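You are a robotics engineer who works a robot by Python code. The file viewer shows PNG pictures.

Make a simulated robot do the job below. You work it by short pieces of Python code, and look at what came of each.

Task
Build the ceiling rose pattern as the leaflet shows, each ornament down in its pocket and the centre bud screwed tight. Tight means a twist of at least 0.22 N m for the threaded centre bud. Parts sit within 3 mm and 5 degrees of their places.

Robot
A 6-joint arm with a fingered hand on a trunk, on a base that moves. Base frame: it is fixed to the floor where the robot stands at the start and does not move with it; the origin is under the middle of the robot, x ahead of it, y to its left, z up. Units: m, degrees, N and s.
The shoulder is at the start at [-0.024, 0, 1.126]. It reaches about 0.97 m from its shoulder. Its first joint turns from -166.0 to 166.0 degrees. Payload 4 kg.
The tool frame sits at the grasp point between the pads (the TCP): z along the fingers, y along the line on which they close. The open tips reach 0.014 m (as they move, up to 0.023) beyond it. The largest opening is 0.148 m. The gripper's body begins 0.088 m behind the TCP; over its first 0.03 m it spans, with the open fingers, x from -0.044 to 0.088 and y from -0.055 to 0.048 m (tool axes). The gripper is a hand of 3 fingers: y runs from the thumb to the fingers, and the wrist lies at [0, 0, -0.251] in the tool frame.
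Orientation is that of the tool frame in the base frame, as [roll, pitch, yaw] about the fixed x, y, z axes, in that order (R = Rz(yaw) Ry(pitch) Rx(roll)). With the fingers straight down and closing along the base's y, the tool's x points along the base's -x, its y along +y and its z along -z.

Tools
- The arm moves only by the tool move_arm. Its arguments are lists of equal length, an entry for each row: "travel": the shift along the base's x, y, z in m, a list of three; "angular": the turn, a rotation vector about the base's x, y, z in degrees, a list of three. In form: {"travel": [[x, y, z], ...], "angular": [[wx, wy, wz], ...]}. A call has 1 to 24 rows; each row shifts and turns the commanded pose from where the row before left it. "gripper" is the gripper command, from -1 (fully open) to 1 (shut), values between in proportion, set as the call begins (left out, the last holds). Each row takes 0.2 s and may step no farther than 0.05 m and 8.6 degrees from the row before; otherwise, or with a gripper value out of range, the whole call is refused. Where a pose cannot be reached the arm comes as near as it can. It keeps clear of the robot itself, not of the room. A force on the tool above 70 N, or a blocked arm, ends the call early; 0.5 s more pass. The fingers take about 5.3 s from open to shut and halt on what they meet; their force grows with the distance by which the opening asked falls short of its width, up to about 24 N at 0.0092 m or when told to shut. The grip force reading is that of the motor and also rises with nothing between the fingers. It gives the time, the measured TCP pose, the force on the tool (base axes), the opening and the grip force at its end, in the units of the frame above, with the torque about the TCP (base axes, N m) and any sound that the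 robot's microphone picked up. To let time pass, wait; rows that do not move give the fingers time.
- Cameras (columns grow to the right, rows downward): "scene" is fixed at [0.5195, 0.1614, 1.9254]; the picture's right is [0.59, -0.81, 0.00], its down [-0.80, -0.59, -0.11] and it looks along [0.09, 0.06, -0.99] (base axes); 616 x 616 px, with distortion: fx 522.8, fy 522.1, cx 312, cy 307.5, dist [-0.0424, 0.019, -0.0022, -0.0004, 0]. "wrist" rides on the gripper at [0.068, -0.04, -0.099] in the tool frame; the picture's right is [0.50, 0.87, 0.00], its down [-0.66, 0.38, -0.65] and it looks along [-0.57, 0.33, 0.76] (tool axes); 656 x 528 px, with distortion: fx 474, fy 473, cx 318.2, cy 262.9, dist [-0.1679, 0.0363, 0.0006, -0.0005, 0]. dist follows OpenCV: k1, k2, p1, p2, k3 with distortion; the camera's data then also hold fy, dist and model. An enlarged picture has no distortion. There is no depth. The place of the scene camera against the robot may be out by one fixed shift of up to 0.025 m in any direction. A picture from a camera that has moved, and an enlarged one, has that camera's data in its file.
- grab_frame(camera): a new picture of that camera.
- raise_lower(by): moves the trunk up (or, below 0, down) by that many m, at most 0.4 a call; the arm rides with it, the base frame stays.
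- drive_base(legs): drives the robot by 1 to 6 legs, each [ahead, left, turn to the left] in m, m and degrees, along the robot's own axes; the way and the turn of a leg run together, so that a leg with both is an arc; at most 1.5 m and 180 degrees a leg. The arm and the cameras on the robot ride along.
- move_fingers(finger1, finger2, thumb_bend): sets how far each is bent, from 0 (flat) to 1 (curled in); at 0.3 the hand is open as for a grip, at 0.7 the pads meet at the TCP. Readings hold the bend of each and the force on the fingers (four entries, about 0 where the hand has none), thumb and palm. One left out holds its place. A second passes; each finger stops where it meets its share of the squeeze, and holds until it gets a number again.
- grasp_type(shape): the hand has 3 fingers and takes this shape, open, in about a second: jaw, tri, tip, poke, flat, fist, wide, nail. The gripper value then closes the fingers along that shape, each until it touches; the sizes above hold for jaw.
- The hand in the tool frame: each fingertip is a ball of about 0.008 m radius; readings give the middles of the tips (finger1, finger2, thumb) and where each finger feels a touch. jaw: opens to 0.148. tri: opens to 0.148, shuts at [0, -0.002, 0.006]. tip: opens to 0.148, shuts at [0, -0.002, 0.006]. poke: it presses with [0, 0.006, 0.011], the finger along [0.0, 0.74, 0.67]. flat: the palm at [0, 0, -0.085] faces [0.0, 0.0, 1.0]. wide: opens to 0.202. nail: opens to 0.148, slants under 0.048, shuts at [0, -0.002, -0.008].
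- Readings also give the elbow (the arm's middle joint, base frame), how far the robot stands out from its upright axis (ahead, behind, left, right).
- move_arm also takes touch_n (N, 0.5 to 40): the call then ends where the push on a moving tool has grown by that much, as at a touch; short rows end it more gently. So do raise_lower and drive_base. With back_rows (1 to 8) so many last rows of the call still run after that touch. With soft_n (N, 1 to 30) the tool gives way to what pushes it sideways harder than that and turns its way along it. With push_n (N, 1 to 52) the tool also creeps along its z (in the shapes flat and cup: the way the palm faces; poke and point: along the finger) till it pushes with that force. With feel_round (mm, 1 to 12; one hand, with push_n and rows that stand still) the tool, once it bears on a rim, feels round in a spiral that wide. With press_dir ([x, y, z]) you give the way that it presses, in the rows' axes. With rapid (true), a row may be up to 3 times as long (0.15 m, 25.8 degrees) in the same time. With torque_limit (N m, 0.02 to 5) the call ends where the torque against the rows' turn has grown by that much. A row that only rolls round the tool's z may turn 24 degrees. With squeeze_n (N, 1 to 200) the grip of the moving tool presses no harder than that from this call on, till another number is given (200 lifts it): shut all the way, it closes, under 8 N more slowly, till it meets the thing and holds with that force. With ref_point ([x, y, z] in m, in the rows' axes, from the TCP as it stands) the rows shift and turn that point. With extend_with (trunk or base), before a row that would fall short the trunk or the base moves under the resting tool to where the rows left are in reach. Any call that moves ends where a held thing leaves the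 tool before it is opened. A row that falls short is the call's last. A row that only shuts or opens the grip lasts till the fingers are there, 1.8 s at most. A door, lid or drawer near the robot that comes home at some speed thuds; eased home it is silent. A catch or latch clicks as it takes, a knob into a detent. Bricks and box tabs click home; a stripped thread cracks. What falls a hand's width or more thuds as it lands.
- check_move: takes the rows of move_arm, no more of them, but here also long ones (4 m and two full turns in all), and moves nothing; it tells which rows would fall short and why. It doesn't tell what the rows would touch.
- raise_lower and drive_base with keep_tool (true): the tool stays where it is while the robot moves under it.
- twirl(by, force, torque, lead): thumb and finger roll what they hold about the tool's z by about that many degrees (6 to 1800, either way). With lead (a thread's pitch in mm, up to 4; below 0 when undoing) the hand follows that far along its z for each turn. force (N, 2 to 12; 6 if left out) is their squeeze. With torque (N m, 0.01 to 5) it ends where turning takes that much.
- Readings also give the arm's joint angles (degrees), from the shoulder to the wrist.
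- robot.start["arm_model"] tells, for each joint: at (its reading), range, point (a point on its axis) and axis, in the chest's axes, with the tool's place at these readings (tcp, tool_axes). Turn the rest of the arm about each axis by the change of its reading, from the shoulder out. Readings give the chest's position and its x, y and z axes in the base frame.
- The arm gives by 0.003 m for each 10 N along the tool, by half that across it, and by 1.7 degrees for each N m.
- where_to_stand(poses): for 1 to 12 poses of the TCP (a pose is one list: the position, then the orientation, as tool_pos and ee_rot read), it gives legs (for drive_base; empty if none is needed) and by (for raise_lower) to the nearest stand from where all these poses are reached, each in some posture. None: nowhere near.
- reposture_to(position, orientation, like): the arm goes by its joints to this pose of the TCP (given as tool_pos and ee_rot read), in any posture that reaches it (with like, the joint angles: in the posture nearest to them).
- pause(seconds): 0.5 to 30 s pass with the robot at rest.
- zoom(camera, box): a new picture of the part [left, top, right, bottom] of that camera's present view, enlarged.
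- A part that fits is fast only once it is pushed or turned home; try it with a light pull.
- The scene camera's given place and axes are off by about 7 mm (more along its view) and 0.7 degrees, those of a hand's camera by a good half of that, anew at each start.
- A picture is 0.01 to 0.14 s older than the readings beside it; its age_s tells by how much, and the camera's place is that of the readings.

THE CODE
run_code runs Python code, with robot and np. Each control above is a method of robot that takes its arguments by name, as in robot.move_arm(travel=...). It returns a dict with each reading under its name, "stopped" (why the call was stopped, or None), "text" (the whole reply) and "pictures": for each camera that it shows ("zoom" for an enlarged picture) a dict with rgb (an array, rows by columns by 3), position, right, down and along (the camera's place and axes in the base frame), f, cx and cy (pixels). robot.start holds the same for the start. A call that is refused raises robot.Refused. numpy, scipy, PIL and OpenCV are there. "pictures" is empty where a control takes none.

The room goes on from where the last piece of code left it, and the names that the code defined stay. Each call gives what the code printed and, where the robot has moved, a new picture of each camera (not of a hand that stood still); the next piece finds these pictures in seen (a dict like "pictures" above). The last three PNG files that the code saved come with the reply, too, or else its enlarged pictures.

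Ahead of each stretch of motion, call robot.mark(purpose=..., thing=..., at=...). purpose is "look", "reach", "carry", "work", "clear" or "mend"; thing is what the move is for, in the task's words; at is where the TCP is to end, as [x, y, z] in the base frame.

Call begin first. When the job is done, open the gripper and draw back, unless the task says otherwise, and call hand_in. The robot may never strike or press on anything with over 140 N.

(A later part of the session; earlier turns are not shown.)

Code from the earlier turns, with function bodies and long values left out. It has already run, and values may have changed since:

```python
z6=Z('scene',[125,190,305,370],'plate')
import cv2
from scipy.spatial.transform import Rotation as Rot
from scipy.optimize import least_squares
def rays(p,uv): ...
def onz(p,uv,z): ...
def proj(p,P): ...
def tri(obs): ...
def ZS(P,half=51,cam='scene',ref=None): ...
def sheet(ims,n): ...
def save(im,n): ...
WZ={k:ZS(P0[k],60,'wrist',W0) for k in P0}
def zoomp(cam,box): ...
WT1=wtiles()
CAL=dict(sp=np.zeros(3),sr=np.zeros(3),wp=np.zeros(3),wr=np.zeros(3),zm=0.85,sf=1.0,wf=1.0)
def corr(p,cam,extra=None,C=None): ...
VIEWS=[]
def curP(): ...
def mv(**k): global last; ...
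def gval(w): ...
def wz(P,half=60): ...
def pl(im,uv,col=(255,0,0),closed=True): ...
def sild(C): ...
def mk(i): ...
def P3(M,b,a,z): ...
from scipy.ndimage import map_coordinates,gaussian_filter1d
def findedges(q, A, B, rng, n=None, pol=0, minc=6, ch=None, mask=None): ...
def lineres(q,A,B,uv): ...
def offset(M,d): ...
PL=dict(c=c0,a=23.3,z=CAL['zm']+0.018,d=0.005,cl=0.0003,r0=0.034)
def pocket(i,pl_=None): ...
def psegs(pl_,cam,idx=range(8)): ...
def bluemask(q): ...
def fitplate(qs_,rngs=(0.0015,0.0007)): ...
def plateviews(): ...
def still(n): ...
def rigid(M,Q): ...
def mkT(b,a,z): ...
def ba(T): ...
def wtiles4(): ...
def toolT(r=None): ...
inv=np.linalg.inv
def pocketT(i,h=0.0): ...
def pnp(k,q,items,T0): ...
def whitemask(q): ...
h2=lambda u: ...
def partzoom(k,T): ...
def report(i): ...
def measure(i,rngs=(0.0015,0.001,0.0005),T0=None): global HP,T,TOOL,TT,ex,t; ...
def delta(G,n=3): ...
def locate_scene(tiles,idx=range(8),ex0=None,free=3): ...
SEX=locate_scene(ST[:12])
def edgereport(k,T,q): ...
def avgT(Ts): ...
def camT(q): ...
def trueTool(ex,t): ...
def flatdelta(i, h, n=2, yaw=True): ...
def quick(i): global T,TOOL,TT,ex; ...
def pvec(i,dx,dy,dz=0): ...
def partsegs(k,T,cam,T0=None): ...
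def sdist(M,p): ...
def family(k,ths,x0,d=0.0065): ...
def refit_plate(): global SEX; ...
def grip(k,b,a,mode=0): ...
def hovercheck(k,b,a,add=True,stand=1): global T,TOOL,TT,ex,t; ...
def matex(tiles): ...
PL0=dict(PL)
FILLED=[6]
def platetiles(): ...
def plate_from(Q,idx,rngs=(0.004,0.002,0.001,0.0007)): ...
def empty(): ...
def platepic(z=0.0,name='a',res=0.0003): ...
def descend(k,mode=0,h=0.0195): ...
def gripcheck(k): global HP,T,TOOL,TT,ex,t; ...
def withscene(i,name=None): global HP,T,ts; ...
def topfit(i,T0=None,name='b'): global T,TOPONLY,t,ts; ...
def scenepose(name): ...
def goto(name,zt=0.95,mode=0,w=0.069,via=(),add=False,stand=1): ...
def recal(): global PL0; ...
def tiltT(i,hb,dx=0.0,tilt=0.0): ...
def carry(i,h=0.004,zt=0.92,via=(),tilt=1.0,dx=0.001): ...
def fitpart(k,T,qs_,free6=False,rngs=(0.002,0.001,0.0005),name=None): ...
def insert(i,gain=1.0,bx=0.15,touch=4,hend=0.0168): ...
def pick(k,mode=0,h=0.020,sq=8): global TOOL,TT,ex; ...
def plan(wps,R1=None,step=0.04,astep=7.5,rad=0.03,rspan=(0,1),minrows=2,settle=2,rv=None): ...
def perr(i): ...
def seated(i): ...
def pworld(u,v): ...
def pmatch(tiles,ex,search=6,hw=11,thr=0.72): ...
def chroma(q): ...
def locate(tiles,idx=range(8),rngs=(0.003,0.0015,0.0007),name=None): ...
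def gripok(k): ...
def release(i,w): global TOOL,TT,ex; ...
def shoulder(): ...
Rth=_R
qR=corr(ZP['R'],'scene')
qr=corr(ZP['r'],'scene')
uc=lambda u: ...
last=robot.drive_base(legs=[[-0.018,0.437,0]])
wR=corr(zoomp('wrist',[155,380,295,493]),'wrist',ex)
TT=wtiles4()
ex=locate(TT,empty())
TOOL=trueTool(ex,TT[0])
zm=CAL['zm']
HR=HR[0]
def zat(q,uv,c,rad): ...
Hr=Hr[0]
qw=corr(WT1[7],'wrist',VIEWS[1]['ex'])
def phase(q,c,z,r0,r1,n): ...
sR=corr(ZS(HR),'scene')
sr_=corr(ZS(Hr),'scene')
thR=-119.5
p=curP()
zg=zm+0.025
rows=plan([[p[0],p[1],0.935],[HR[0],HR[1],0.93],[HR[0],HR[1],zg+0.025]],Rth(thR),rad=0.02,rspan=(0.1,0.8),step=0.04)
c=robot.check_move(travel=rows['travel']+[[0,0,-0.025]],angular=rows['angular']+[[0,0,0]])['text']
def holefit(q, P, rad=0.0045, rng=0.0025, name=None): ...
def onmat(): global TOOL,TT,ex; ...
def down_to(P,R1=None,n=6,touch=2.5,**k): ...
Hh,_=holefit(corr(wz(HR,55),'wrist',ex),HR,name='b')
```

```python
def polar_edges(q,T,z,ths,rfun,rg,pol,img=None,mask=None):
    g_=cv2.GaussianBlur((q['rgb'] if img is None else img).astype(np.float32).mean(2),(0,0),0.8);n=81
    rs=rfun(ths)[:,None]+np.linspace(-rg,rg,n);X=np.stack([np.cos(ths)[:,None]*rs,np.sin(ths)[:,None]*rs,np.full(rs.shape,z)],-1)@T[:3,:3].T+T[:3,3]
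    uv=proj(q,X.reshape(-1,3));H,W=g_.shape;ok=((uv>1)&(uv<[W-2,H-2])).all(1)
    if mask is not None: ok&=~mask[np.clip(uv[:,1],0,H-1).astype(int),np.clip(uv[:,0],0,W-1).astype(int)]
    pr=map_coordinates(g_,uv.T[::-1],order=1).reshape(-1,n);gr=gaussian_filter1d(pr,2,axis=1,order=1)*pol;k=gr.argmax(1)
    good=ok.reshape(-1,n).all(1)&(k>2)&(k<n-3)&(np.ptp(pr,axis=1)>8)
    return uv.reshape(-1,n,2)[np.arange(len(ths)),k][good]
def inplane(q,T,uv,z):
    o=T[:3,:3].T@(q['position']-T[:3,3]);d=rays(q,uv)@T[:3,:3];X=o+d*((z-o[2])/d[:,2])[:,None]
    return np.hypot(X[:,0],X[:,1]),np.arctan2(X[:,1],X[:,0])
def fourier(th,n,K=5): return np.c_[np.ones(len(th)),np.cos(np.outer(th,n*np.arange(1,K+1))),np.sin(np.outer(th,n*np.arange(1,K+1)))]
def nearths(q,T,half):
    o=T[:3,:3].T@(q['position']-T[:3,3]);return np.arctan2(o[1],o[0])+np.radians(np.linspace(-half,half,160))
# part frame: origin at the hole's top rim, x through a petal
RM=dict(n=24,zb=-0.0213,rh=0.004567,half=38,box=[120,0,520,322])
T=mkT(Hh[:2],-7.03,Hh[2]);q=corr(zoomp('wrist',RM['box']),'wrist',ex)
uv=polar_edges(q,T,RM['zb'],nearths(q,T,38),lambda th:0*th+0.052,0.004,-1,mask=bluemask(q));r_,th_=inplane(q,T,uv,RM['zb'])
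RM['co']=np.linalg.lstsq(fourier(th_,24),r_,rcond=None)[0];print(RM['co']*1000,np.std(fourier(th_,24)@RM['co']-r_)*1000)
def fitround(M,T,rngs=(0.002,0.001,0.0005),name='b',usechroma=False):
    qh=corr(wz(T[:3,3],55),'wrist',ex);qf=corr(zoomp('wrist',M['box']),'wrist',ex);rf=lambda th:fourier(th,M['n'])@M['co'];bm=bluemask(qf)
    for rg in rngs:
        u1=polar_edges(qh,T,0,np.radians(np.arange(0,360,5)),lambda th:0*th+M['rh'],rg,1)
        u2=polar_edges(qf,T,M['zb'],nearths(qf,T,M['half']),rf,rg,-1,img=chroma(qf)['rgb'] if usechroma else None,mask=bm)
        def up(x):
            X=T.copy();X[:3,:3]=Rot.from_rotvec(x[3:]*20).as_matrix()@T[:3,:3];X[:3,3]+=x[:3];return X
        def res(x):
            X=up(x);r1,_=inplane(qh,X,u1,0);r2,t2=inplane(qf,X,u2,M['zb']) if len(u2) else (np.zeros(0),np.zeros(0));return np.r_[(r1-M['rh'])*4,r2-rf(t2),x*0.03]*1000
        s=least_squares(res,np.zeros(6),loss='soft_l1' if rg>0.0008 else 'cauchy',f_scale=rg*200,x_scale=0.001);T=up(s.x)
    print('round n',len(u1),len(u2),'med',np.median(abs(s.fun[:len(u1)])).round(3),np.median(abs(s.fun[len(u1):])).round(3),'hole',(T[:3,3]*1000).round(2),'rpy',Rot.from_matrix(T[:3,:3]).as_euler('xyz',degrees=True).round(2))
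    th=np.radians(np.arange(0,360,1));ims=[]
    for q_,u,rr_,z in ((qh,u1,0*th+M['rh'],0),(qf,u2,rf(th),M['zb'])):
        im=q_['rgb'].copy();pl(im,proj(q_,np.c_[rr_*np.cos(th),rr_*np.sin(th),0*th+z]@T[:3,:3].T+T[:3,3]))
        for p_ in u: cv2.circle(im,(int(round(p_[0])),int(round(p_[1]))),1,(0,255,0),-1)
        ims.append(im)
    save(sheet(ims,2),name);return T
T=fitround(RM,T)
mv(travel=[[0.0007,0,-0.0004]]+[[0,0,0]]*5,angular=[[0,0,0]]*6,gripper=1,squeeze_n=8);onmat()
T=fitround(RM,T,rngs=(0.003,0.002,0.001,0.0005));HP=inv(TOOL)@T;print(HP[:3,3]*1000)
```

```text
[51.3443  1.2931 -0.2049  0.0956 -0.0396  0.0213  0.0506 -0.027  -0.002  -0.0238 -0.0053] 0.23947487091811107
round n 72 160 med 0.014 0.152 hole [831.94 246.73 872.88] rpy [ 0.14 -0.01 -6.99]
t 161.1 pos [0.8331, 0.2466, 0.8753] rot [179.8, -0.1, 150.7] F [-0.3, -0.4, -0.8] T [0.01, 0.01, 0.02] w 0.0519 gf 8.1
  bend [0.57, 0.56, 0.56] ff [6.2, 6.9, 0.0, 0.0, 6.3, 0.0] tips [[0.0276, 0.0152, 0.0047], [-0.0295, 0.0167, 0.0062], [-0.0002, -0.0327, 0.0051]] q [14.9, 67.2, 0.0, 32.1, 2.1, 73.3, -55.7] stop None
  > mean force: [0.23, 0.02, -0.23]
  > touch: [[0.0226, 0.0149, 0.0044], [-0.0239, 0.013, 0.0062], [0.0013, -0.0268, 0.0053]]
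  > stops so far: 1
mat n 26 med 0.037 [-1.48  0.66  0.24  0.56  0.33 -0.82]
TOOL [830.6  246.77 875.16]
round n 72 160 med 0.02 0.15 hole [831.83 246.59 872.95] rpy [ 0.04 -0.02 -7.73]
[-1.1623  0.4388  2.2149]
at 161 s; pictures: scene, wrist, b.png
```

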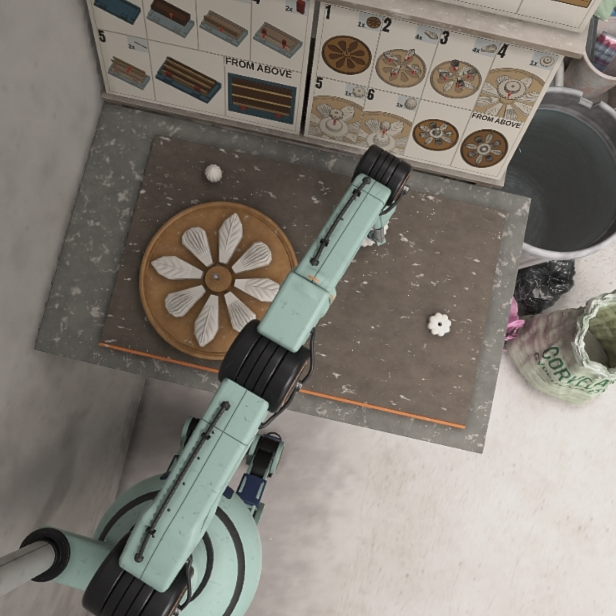

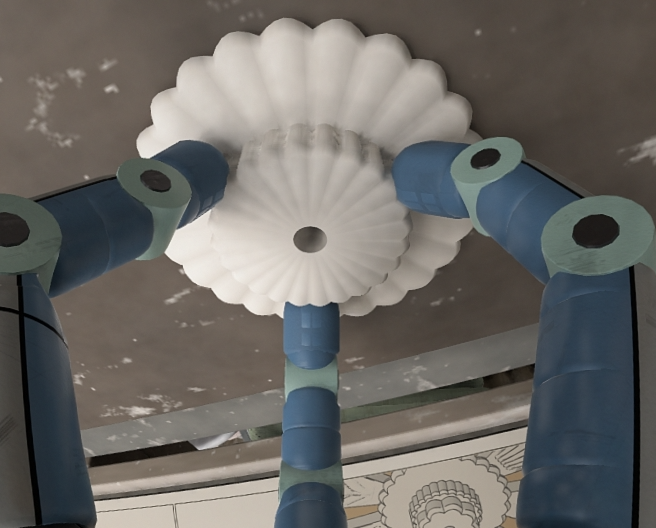

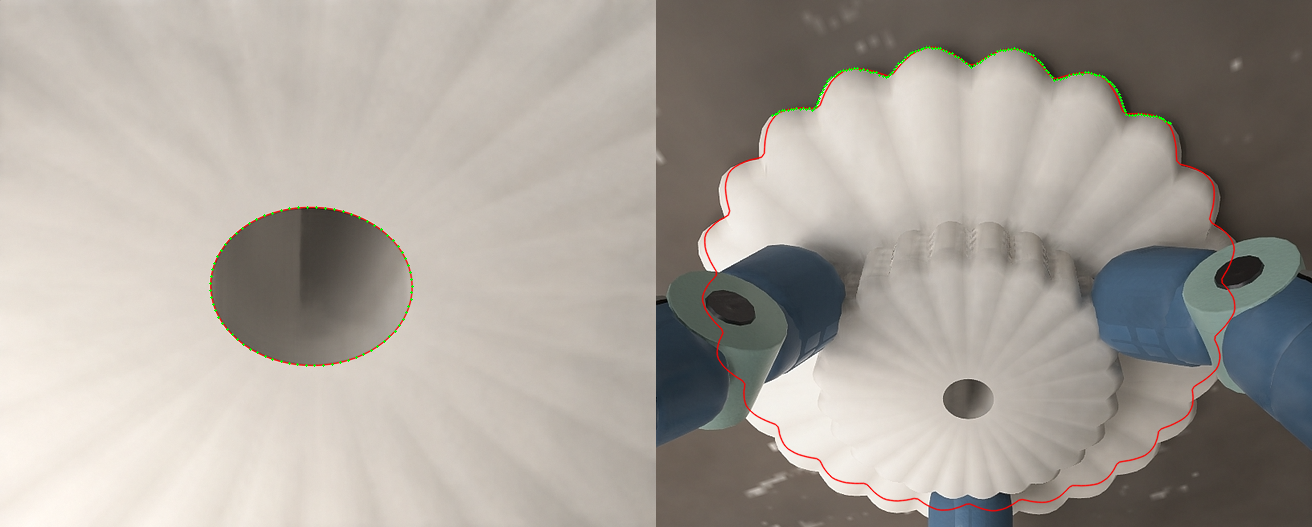

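```python
ZS_TOP=PL['z']+0.0604
def overstud(M,yaw,thing,h=0.006,zend=None):
    G=mkT(PL['c'],yaw,ZS_TOP+h-M['zb'])@inv(HP);p=curP();u=G[:2,3]-p[:2];u/=np.linalg.norm(u);zt=G[2,3]+0.018
    robot.mark(purpose='carry',thing=thing,at=[G[0,3],G[1,3],zend])
    return mv(**plan([[p[0],p[1],0.915],[*(p[:2]+0.08*u),zt],[G[0,3],G[1,3],zt],G[:3,3]],Rot.from_matrix(G[:3,:3]),rad=0.02,step=0.035,rspan=(0.1,0.8)))
def studreport(M):
    B=T[:3,:3]@[0,0,M['zb']]+T[:3,3];print('bottom vs stud top',((B-[*PL['c'],ZS_TOP])*1000).round(2),'top off',((T[:2,3]-PL['c'])*1000).round(2),'rpy',Rot.from_matrix(T[:3,:3]).as_euler('xyz',degrees=True).round(2));return B-[*PL['c'],ZS_TOP]
def onplate():
    global TT,ex,TOOL
    TT=wtiles4();ex=locate(TT,[]);old=TOOL;TOOL=trueTool(ex,TT[0]);print('TOOL',(TOOL[:3,3]*1000).round(2),'moved',((TOOL-old)[:3,3]*1000).round(2))
def roundmeasure(M,**k):
    global T,HP
    onplate();T=fitround(M,TOOL@HP,**k);H=inv(TOOL)@T;print('in hand',(H[:3,3]*1000).round(2),Rot.from_matrix(HP[:3,:3].T@H[:3,:3]).as_rotvec(degrees=True).round(2));HP=H;return studreport(M)
overstud(RM,-7.71,'big rosette',zend=0.903);e=roundmeasure(RM)
```

```text
t 164.6 pos [0.56, 0.4134, 0.9593] rot [179.8, -0.1, 150.7] F [0.1, -0.6, -1.3] T [0.0, 0.03, -0.03] w 0.0516 gf 7.9
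  bend [0.57, 0.57, 0.56] ff [5.9, 6.6, 0.1, 0.1, 6.1, 0.0] tips [[0.0277, 0.0156, 0.0056], [-0.0295, 0.0167, 0.0062], [0.0003, -0.0335, 0.0053]] q [-8.4, 23.4, 0.0, 104.1, -1.5, 45.0, -30.9] stop None
  > mean force: [0.58, -0.15, -0.82]
  > touch: [[0.0226, 0.0143, 0.0064], [-0.0242, 0.0124, 0.0057], [0.0013, -0.0278, 0.0058]]
  > stops so far: 1
locate n 243 med 0.028 speck 39 0.054 mat 52 0.048 [-0.49  0.55 -0.55  0.19  0.49 -0.12]
TOOL [556.65 413.98 959.51] moved [-273.95  167.21   84.35]
round n 72 145 med 0.041 0.31 hole [558.   413.67 956.73] rpy [ 0.32 -0.68 -7.03]
in hand [-1.32  0.39  2.79] [ 0.28 -0.64  0.69]
bottom vs stud top [-0.89  1.23  7.19] top off [-1.15  1.14] rpy [ 0.32 -0.68 -7.03]
at 165 s; pictures: scene, wrist, b.png
```

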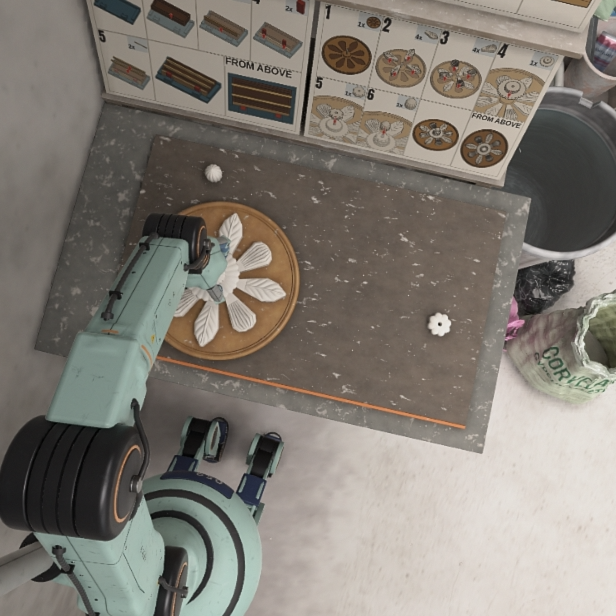

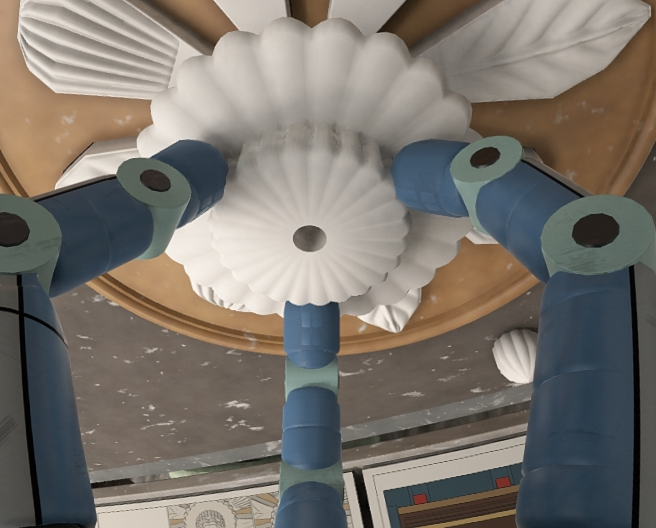

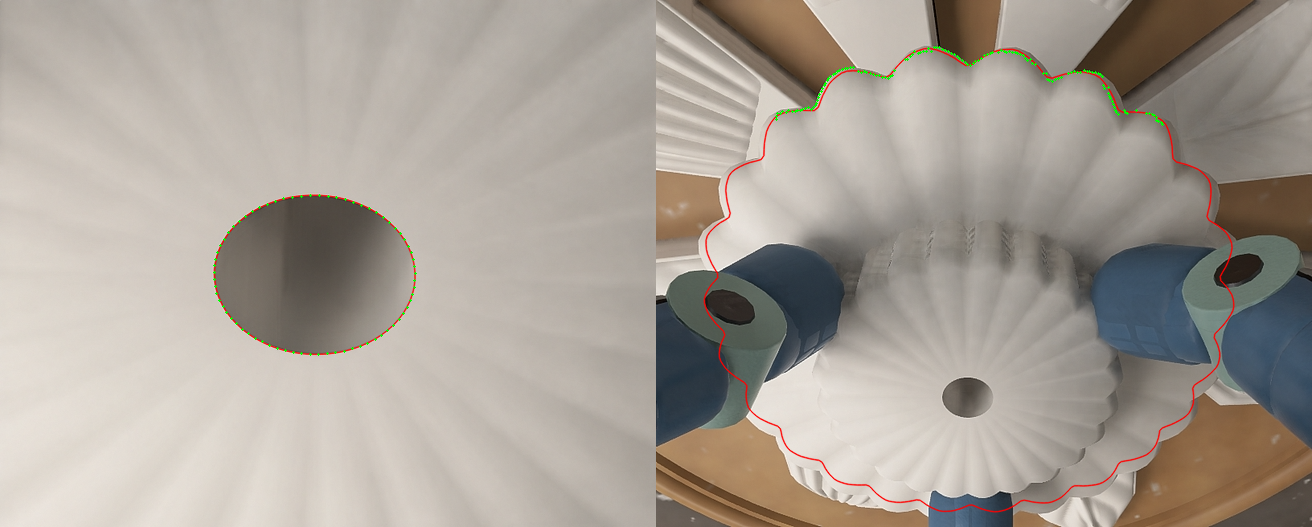

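```python
T=mkT(T[:2,3],-7.7,T[2,3]);HP=inv(TOOL)@T
d=PL['c']-T[:2,3]
mv(travel=[[d[0]/2,d[1]/2,-0.0015]]*2+[[0,0,-0.002]]*1,angular=[[0,0,0]]*3,touch_n=3);onplate();T=TOOL@HP;e=studreport(RM)
if np.linalg.norm(e[:2])<0.0015:
    mv(travel=[[-e[0],-e[1],-0.0003]]+[[0,0,-0.002]]*4,angular=[[0,0,0]]*5,touch_n=3);onplate();T=TOOL@HP;e=studreport(RM)
save(wz(T[:3,3],70)['rgb'],'b')
```

```text
t 165.7 pos [0.5594, 0.4124, 0.9525] rot [179.8, -0.1, 150.7] F [0.1, 0.4, -1.0] T [0.01, 0.0, -0.01] w 0.0516 gf 7.8
  bend [0.57, 0.57, 0.56] ff [6.0, 6.6, 0.0, 0.1, 6.2, 0.1] tips [[0.0277, 0.0156, 0.0056], [-0.0295, 0.0167, 0.0062], [0.0003, -0.0335, 0.0053]] q [-8.2, 24.0, 0.0, 104.3, -1.4, 44.2, -31.2] stop None
  > touch: [[0.0231, 0.014, 0.0053], [-0.0237, 0.0125, 0.0061], [0.0008, -0.0277, 0.0056]]
  > stops so far: 1
locate n 245 med 0.04 speck 39 0.065 mat 52 0.054 [-0.73  0.21  0.2  -1.94  0.03 -1.41]
TOOL [557.77 412.35 953.14] moved [ 1.12 -1.63 -6.37]
bottom vs stud top [-0.04 -0.49  0.82] top off [-0.03 -0.49] rpy [-0.01  0.02 -7.7 ]
t 167.1 pos [0.5595, 0.4116, 0.9443] rot [179.8, -0.1, 150.7] F [0.5, -0.1, -2.4] T [0.04, -0.02, 0.0] w 0.0516 gf 8.3
  bend [0.57, 0.57, 0.56] ff [6.2, 6.7, 0.0, 0.1, 6.1, 0.0] tips [[0.0277, 0.0156, 0.0056], [-0.0295, 0.0167, 0.0062], [0.0003, -0.0335, 0.0053]] q [-8.1, 24.9, 0.0, 104.7, -1.5, 42.8, -31.2] stop None
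  > touch: [[0.0228, 0.0138, 0.0065], [-0.0239, 0.0136, 0.0057], [0.0005, -0.0281, 0.0059]]
  > stops so far: 1
locate n 244 med 0.043 speck 37 0.048 mat 49 0.045 [-1.87  0.25  0.49  1.05  1.52  0.1 ]
TOOL [557.77 411.71 943.26] moved [ 0.   -0.64 -9.88]
bottom vs stud top [-0.03 -1.12 -9.06] top off [-0.03 -1.12] rpy [ 0.01 -0.   -7.68]
at 167 s; pictures: scene, wrist, b.png
```

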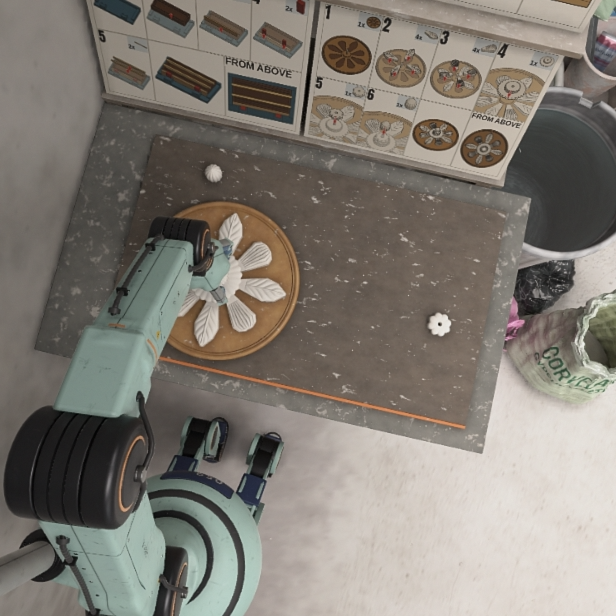

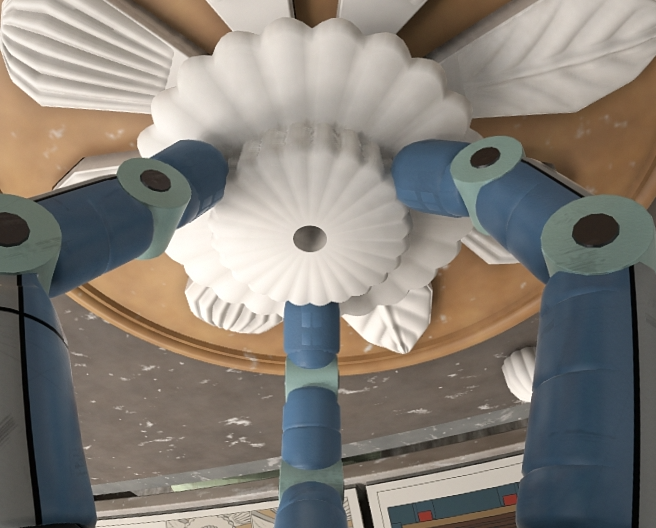

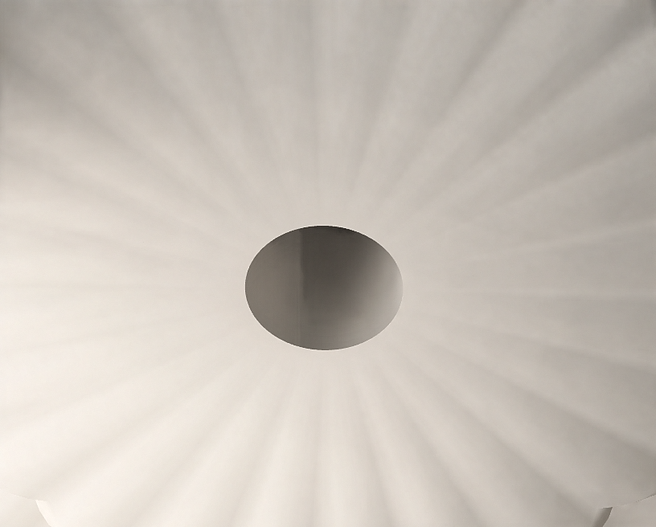

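```python
rows=[[0,0.0008,-0.002]]+[[0,0,-0.005]]*6+[[0,0,-0.004],[0,0,-0.0025],[0,0,-0.0015],[0,0,-0.001],[0,0,-0.001]]
mv(travel=rows,angular=[[0,0,0]]*len(rows),touch_n=5);onplate();T=TOOL@HP;e=studreport(RM);print('bottom over plate',(T[2,3]+RM['zb']-PL['z'])*1000)
save(wz(T[:3,3]+[0,0,0.01],130)['rgb'],'b')
```

```text
t 169.8 pos [0.559, 0.4142, 0.9035] rot [179.8, -0.1, 150.7] F [-0.3, 0.2, 1.1] T [-0.02, 0.05, 0.0] w 0.0529 gf 8.2
  bend [0.57, 0.57, 0.56] ff [6.2, 6.9, 0.1, 0.0, 7.5, 0.1] tips [[0.0285, 0.0158, 0.0045], [-0.0299, 0.0159, 0.0054], [-0.0005, -0.0331, 0.0048]] q [-8.2, 29.2, 0.0, 105.4, -1.6, 37.8, -30.9] stop None
  > touch: [[0.0227, 0.0143, 0.0048], [-0.0244, 0.0134, 0.0044], [0.0006, -0.0289, 0.0056]]
  > stops so far: 1
locate n 218 med 0.036 speck 23 0.064 mat 37 0.054 [-1.72  0.53  0.25 -0.85 -0.58 -1.2 ]
TOOL [557.58 413.22 902.87] moved [ -0.19   1.51 -40.4 ]
bottom vs stud top [ -0.21   0.39 -49.46] top off [-0.22  0.39] rpy [ 0.02 -0.03 -7.68]
bottom over plate 10.942928304053968
at 170 s; pictures: scene, wrist, b.png
```

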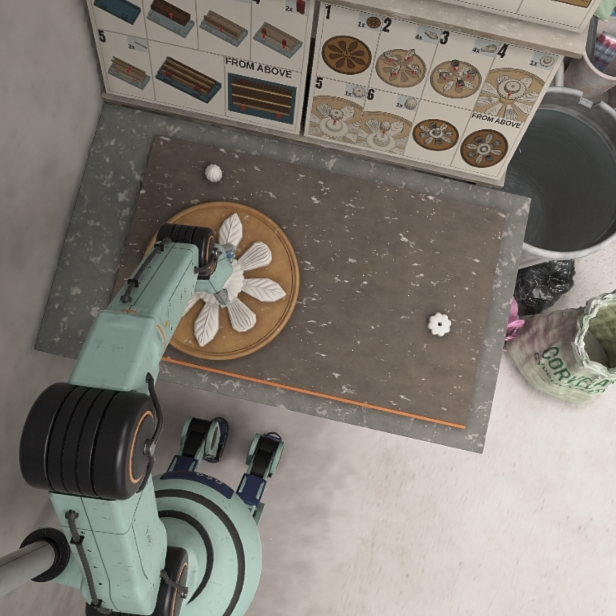

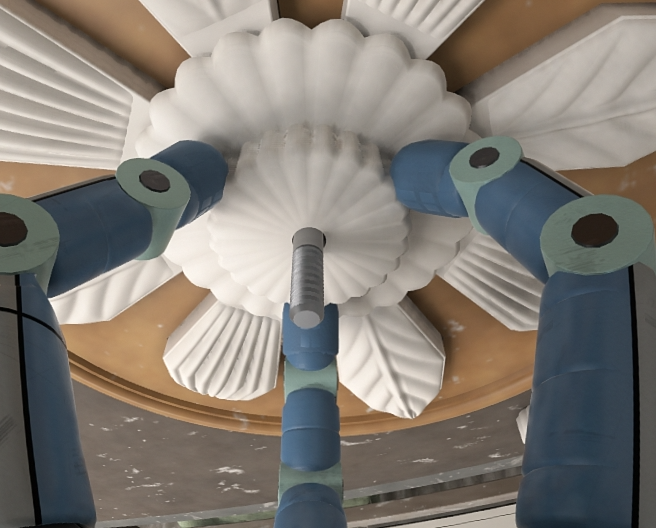

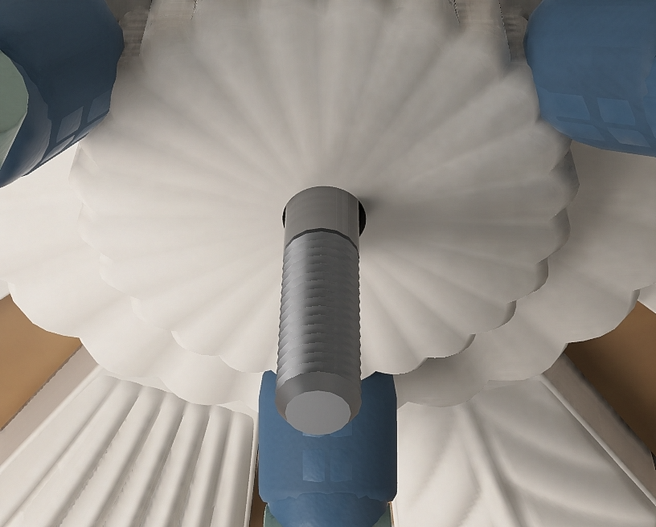

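```python
qs_=corr(wz(T[:3,3]+[0,0,0.01],130),'wrist',ex);X=onz(qs_,(318,412),ZS_TOP)[0];print('stud top seen at',(X[:2]-PL['c'])*1000)
robot.mark(purpose='clear',thing='big rosette',at=(curP()+[0,0,0.055]).tolist())
mv(travel=[[0,0,0],[0,0,0.0005],[0,0,0.001]],angular=[[0,0,0]]*3,gripper=gval(0.066))
sr_=corr(ZS(Hr),'scene');Hr,rh=holefit(sr_,Hr);ph=phase(sr_,Hr,zm+0.008,0.017,0.027,8)[0];print(ph)
thr_=ph+22.5-135;p=curP();zg=zm+0.017
rows=plan([[p[0],p[1],0.975],[*(p[:2]+0.3*(Hr[:2]-p[:2])),0.97],[Hr[0],Hr[1],0.935],[Hr[0],Hr[1],zg+0.027]],Rth(thr_),rad=0.02,rspan=(0.15,0.8),step=0.042)
if max(last['finger forces'])<1:
    robot.mark(purpose='reach',thing='small rosette',at=[Hr[0],Hr[1],zg])
    mv(**rows);onmat()
    Hh,rh=holefit(corr(wz(Hr,55),'wrist',ex),Hr,name='b')
    PT=platetiles();platepic(0.0107)
```

```text
stud top seen at [ 0.7468 -0.0003]
t 171.2 pos [0.5587, 0.4128, 0.904] rot [179.8, -0.1, 150.7] F [0.1, -0.1, -0.1] T [-0.02, 0.03, -0.01] w 0.0675 gf 0.2
  bend [0.52, 0.52, 0.52] ff [0.0, 0.0, 0.0, 0.0, 0.0, 0.1] tips [[0.0354, 0.0198, 0.0061], [-0.0367, 0.0199, 0.0051], [0.0002, -0.0407, 0.0054]] q [-8.1, 29.1, 0.0, 105.4, -1.6, 38.0, -31.1] stop None
  > stops so far: 1
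hole [746.83  -1.39 865.23] r 4.492 med 0.038
-1.141435221303113
t 175.3 pos [0.7455, -0.0008, 0.897] rot [-179.8, 0.1, 156.1] F [0.4, -0.4, -0.3] T [0.02, 0.01, 0.01] w 0.0675 gf 0.0
  bend [0.52, 0.52, 0.52] ff [0.1, 0.0, 0.1, 0.0, 0.1, 0.1] tips [[0.0354, 0.0198, 0.0061], [-0.0367, 0.0199, 0.0051], [0.0002, -0.0407, 0.0054]] q [36.6, 51.0, 0.0, 64.8, 5.1, 58.0, -84.7] stop None
  > mean force: [0.09, 0.24, -0.01]
  > stops so far: 1
mat n 59 med 0.034 [-0.09  0.82 -0.87 -0.61  0.78 -1.16]
TOOL [745.72  -1.06 896.47]
hole [746.74  -1.3  865.23] r 4.553 med 0.004
at 175 s; pictures: scene, wrist, b.png, a.png
```

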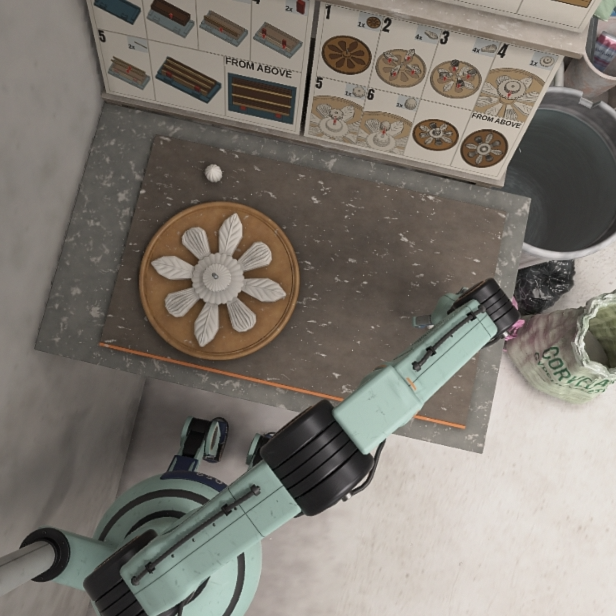

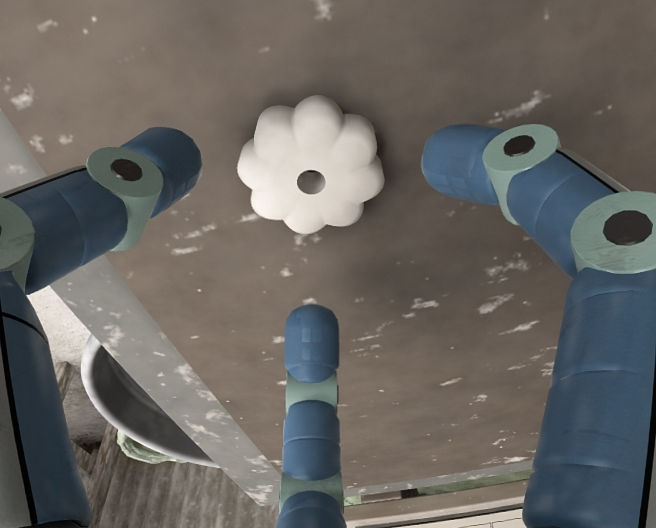

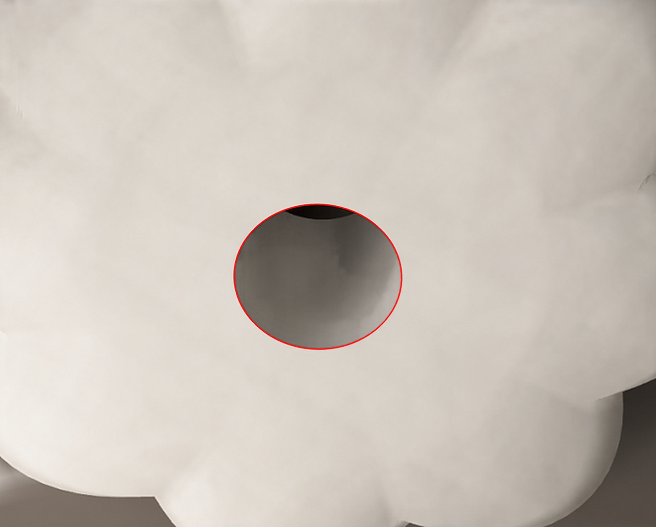

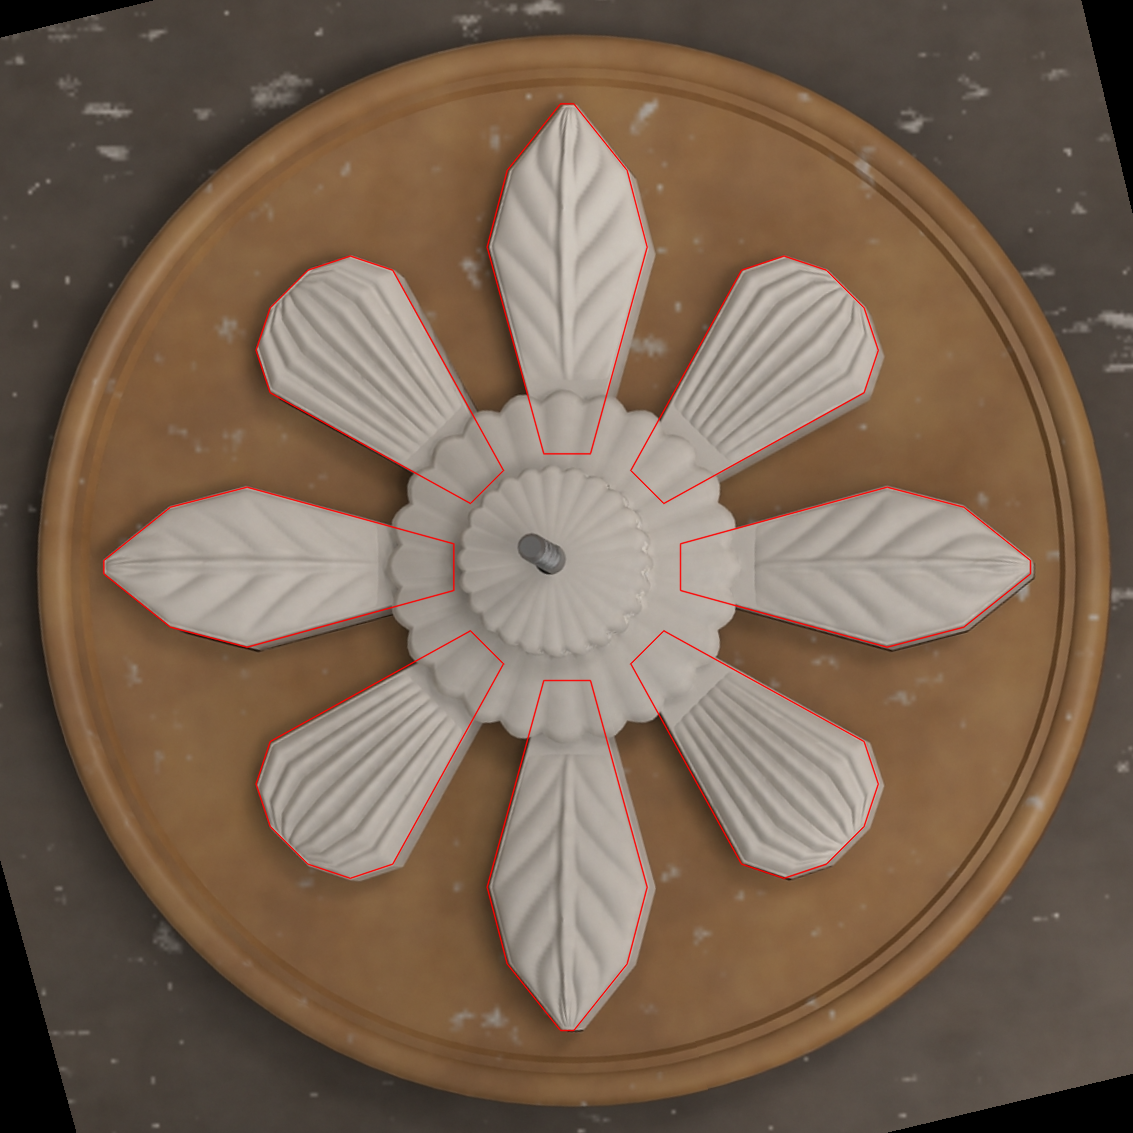

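```python
Xs=P3(np.array([[0.17-546*0.0003,0.17-530.5*0.0003]]),PL['c'],PL['a'],PL['z']+0.0107)[0];sq=corr(PT[0],'scene',SEX)
X,er=tri([(sq,proj(sq,Xs)[0]),(qs_,(318,412))]);print('stud top',((X-[*PL['c'],PL['z']])*1000).round(2),er);ZS_TOP=X[2]
down_to([Hh[0],Hh[1],zm+0.0175],Rth(thr_),gripper=gval(0.060));onmat();hh=TOOL[2,3]-zm;print(hh*1000)
Hh,rh=holefit(corr(wz(Hr,55),'wrist',ex),Hr)
rM=dict(n=8,zb=-0.0136,rh=rh,half=30,box=[200,100,424,280])
T=mkT(Hh[:2],ph,Hh[2]);q=corr(zoomp('wrist',rM['box']),'wrist',ex)
uv=polar_edges(q,T,rM['zb'],nearths(q,T,30),lambda th:0*th+0.0225,0.004,-1,mask=bluemask(q));r_,th_=inplane(q,T,uv,rM['zb'])
rM['co']=np.linalg.lstsq(fourier(th_,8),r_,rcond=None)[0];print(rM['co']*1000,np.std(fourier(th_,8)@rM['co']-r_)*1000)
if np.linalg.norm(Hh[:2]-TOOL[:2,3])<0.003:
    dz=0.0008 if max(last['finger forces'])>0.4 else 0.0174-hh
    mv(travel=[[0,0,dz]]+[[0,0,0]]*7,angular=[[0,0,0]]*8,gripper=1,squeeze_n=8);onmat()
    T=fitround(rM,T,rngs=(0.003,0.002,0.001,0.0005));HP=inv(TOOL)@T;print(HP[:3,3]*1000)
```

```text
stud top [ 0.19 -0.03 60.88] [np.float64(4.055660885931036e-05), np.float64(4.055660885931424e-05)]
d [  1.02  -0.24 -28.05] [0.29 0.13 0.22]
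t 177.3 pos [0.7478, -0.0012, 0.8667] rot [180.0, -0.1, 156.5] F [-0.7, 0.4, 1.4] T [0.04, 0.02, -0.02] w 0.0601 gf 0.0
  bend [0.54, 0.54, 0.54] ff [0.5, 0.1, 0.1, 0.1, 0.0, 0.0] tips [[0.033, 0.0191, 0.0056], [-0.0329, 0.0195, 0.0061], [-0.0001, -0.0384, 0.0057]] q [36.5, 54.0, 0.0, 63.9, 5.5, 56.3, -85.4] stop stopped in row 6: the force on the tool changed by as much as was asked; the commanded pose now lies on the row's line, as far along as the tool got
  > touch: [[0.0316, 0.0201, 0.0151], -, -]
  > stops so far: 1
  > stopped in row 6: the force on the tool changed by as much as was asked; the commanded pose now lies on the row's line, as far along as the tool got
mat n 46 med 0.026 [ 0.35  0.35 -0.95 -0.61 -0.09 -1.16]
TOOL [746.81  -1.08 866.94]
16.026996850000863
hole [746.66  -1.35 865.23] r 4.548 med 0.002
[22.2566  1.5937 -0.3282  0.1457 -0.0815  0.0558  0.0136 -0.0033  0.0038  0.0073 -0.0109] 0.07838966336025645
t 180.1 pos [0.7477, -0.001, 0.867] rot [180.0, 0.0, 156.5] F [0.2, 0.0, -0.5] T [-0.04, -0.03, 0.0] w 0.042 gf 8.3
  bend [0.59, 0.59, 0.59] ff [6.6, 6.2, 0.0, 0.1, 6.6, 0.0] tips [[0.0252, 0.0137, 0.0063], [-0.0241, 0.0138, 0.0042], [0.0001, -0.0277, 0.0044]] q [36.4, 53.9, 0.0, 64.0, 5.4, 56.2, -85.3] stop None
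  > mean force: [0.11, 0.23, 0.23]
  > touch: [[0.0195, 0.0115, 0.0064], [-0.0192, 0.0123, 0.0048], [-0.0014, -0.022, 0.0048]]
  > stops so far: 1
mat n 40 med 0.031 [ 0.37  0.31 -0.96 -0.77 -0.15 -1.31]
TOOL [746.75  -0.9  867.25]
round n 72 160 med 0.007 0.045 hole [747.07  -0.15 866.01] rpy [ 0.18 -0.14  0.16]
[0.0016 0.8171 1.2427]
at 180 s; pictures: scene, wrist, b.png
```

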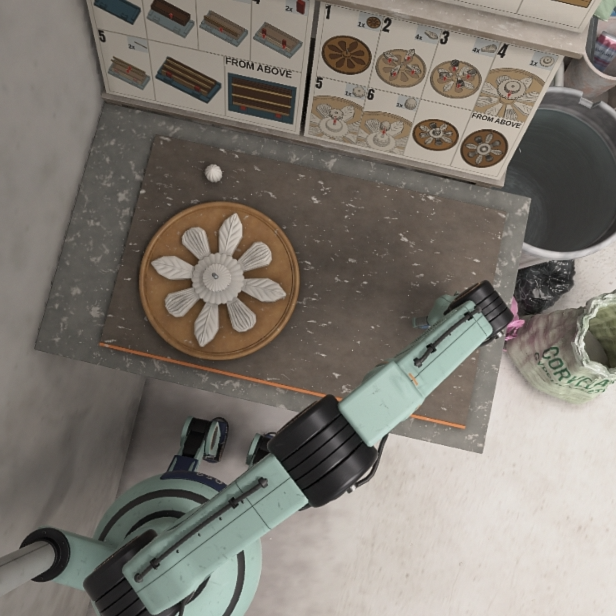

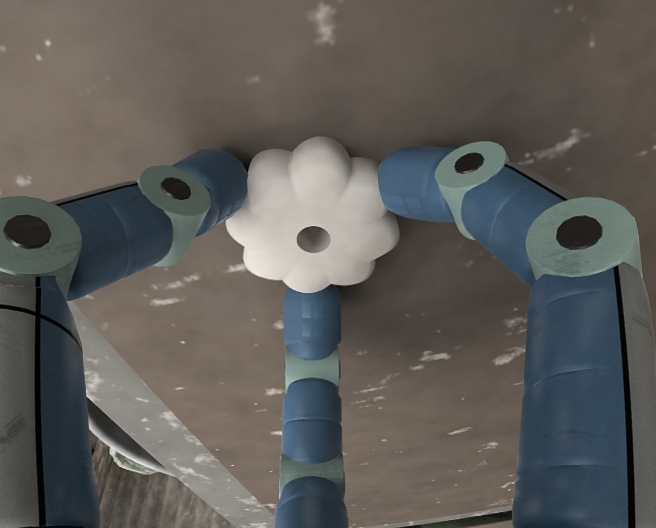

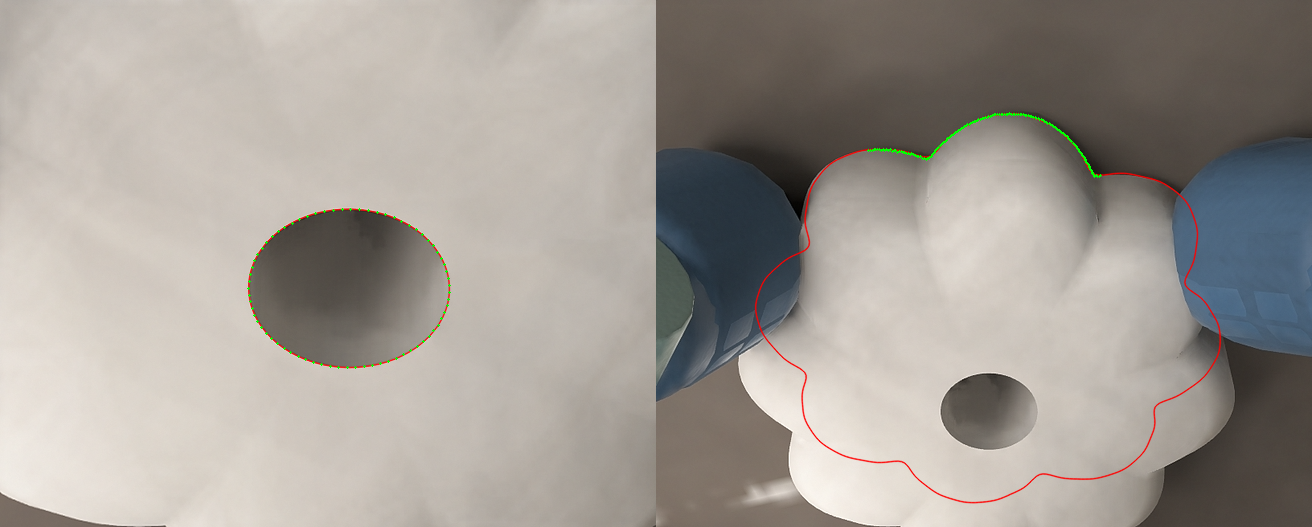

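```python
def holeonly(M):
    global T,HP
    T=TOOL@HP;qh=corr(wz(T[:3,3],55),'wrist',ex);P,r_=holefit(qh,T[:3,3],M['rh'],name='b')
    T[:3,3]=qh['position']+(P-qh['position'])*M['rh']/r_;HP=inv(TOOL)@T;print('in hand',(HP[:3,3]*1000).round(2));return studreport(M)
overstud(rM,22.29,'small rosette',h=0.005,zend=0.916);onplate();e=holeonly(rM)
```

```text
t 184.8 pos [0.5598, 0.4107, 0.9498] rot [-179.8, -0.2, 178.7] F [-0.2, -1.2, -0.8] T [0.03, -0.03, -0.01] w 0.042 gf 7.9
  bend [0.59, 0.59, 0.59] ff [6.6, 6.2, 0.0, 0.0, 6.6, 0.0] tips [[0.0252, 0.0137, 0.0063], [-0.0241, 0.0138, 0.0042], [0.0001, -0.0277, 0.0044]] q [-8.0, 24.5, 0.0, 104.0, -1.6, 44.4, -59.1] stop None
  > mean force: [-0.5, -0.15, -0.33]
  > touch: [[0.0197, 0.0117, 0.0063], [-0.0195, 0.0123, 0.0047], [-0.0009, -0.0219, 0.0053]]
  > stops so far: 1
locate n 247 med 0.027 speck 37 0.035 mat 48 0.065 [-1.01  0.15 -1.15 -0.99  0.23 -0.57]
TOOL [558.76 410.59 950.28] moved [-187.99  411.49   83.03]
hole [558.8  411.41 949.03] r 4.551 med 0.003
in hand [0.02 0.8  1.17]
bottom vs stud top [-0.42 -1.14  6.79] top off [-0.4  -1.15] rpy [ 0.04  0.06 22.26]
at 185 s; pictures: scene, wrist, b.png
```

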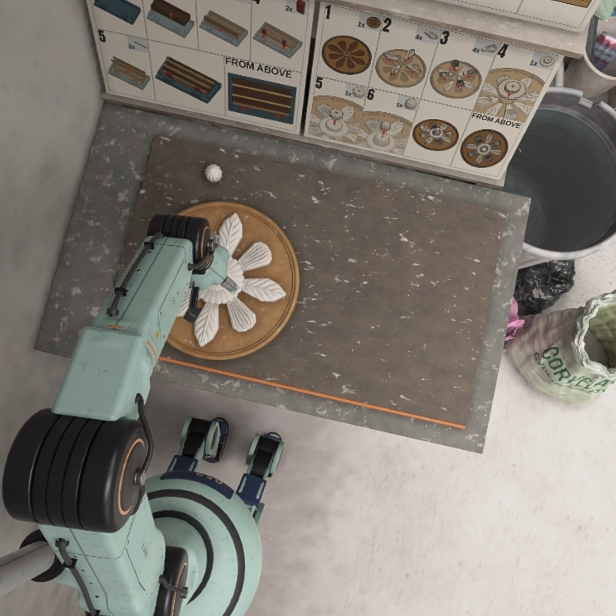

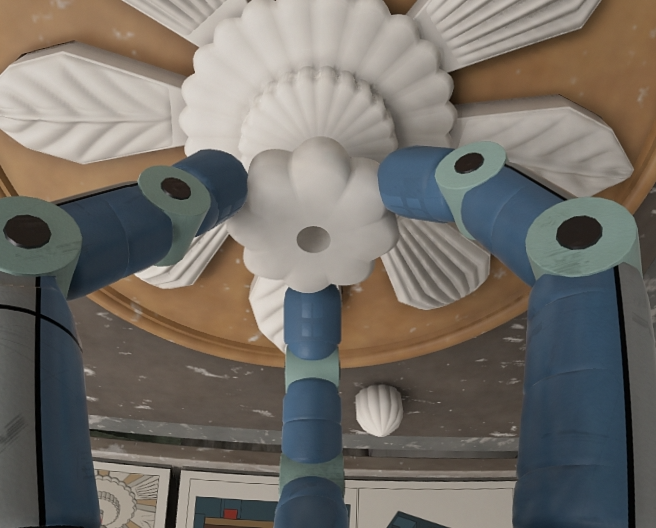

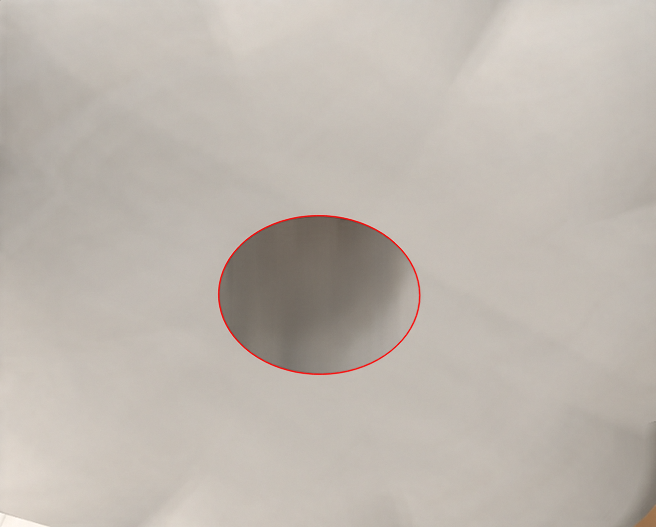

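```python
wB=corr(zoomp('wrist',[325,365,435,454]),'wrist',ex);save(wB['rgb'],'c')
mv(travel=[[-e[0]/2+0.00005,-e[1]/2,-0.0015]]*2+[[0,0,-0.0025]]*4,angular=[[0,0,0]]*6,touch_n=3);onplate();T=TOOL@HP;e=studreport(rM)
if last['stopped'] is None and e[2]<-0.004:
    rem=T[2,3]+rM['zb']-(PL['z']+0.0113+0.0213)+0.0008;print(rem)
    rows=[[-e[0]*0.7,-e[1]*0.7,-0.002]]+[[0,0,-(rem-0.006)/4]]*4+[[0,0,-0.002],[0,0,-0.001],[0,0,-0.001]]
    mv(travel=rows,angular=[[0,0,0]]*len(rows),touch_n=4);onplate();T=TOOL@HP;e=studreport(rM);print('bottom over plate',(T[2,3]+rM['zb']-PL['z'])*1000)
save(wz(T[:3,3],130)['rgb'],'b')
```

```text
t 186.4 pos [0.5604, 0.4119, 0.9381] rot [-179.8, -0.2, 178.7] F [-0.9, -0.2, 0.8] T [-0.02, 0.02, 0.04] w 0.042 gf 8.0
  bend [0.59, 0.59, 0.59] ff [6.9, 6.6, 0.0, 0.0, 6.3, 0.1] tips [[0.0252, 0.0137, 0.0063], [-0.0241, 0.0138, 0.0042], [0.0001, -0.0277, 0.0044]] q [-8.1, 25.8, 0.0, 104.1, -1.6, 42.9, -59.0] stop None
  > touch: [[0.0199, 0.0112, 0.0068], [-0.0184, 0.0122, 0.0049], [-0.0007, -0.0229, 0.0051]]
  > stops so far: 1
locate n 237 med 0.022 speck 35 0.03 mat 41 0.064 [-0.68 -0.24 -0.37 -0.14  0.13  0.07]
TOOL [559.5  411.54 937.98] moved [  0.74   0.96 -12.3 ]
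bottom vs stud top [ 0.33 -0.18 -5.51] top off [ 0.34 -0.19] rpy [ 0.05  0.04 22.27]
0.023566150436145492
t 188.1 pos [0.5609, 0.4106, 0.9215] rot [-179.8, -0.2, 178.7] F [-0.7, -0.2, -0.7] T [0.0, 0.04, -0.01] w 0.0422 gf 8.2
  bend [0.59, 0.59, 0.59] ff [7.1, 6.8, 0.0, 0.1, 6.5, 0.1] tips [[0.0233, 0.0138, 0.0048], [-0.0241, 0.0138, 0.0042], [0.0001, -0.0277, 0.0044]] q [-8.1, 27.5, 0.0, 104.5, -1.7, 40.9, -58.9] stop stopped in row 6: the force on the tool changed by as much as was asked; the commanded pose now lies on the row's line, as far along as the tool got
  > touch: [[0.02, 0.0109, 0.0051], [-0.0192, 0.0119, 0.0055], [-0.001, -0.0225, 0.0047]]
  > stops so far: 1
  > stopped in row 6: the force on the tool changed by as much as was asked; the commanded pose now lies on the row's line, as far along as the tool got
locate n 235 med 0.022 speck 28 0.027 mat 31 0.054 [ 0.21 -0.97  0.62 -1.5   0.64  0.55]
TOOL [559.3  411.63 921.88] moved [ -0.2    0.08 -16.09]
bottom vs stud top [  0.13  -0.1  -21.61] top off [ 0.14 -0.11] rpy [ 0.05  0.03 22.27]
bottom over plate 39.27408061864534
at 188 s; pictures: scene, wrist, c.png, b.png
```

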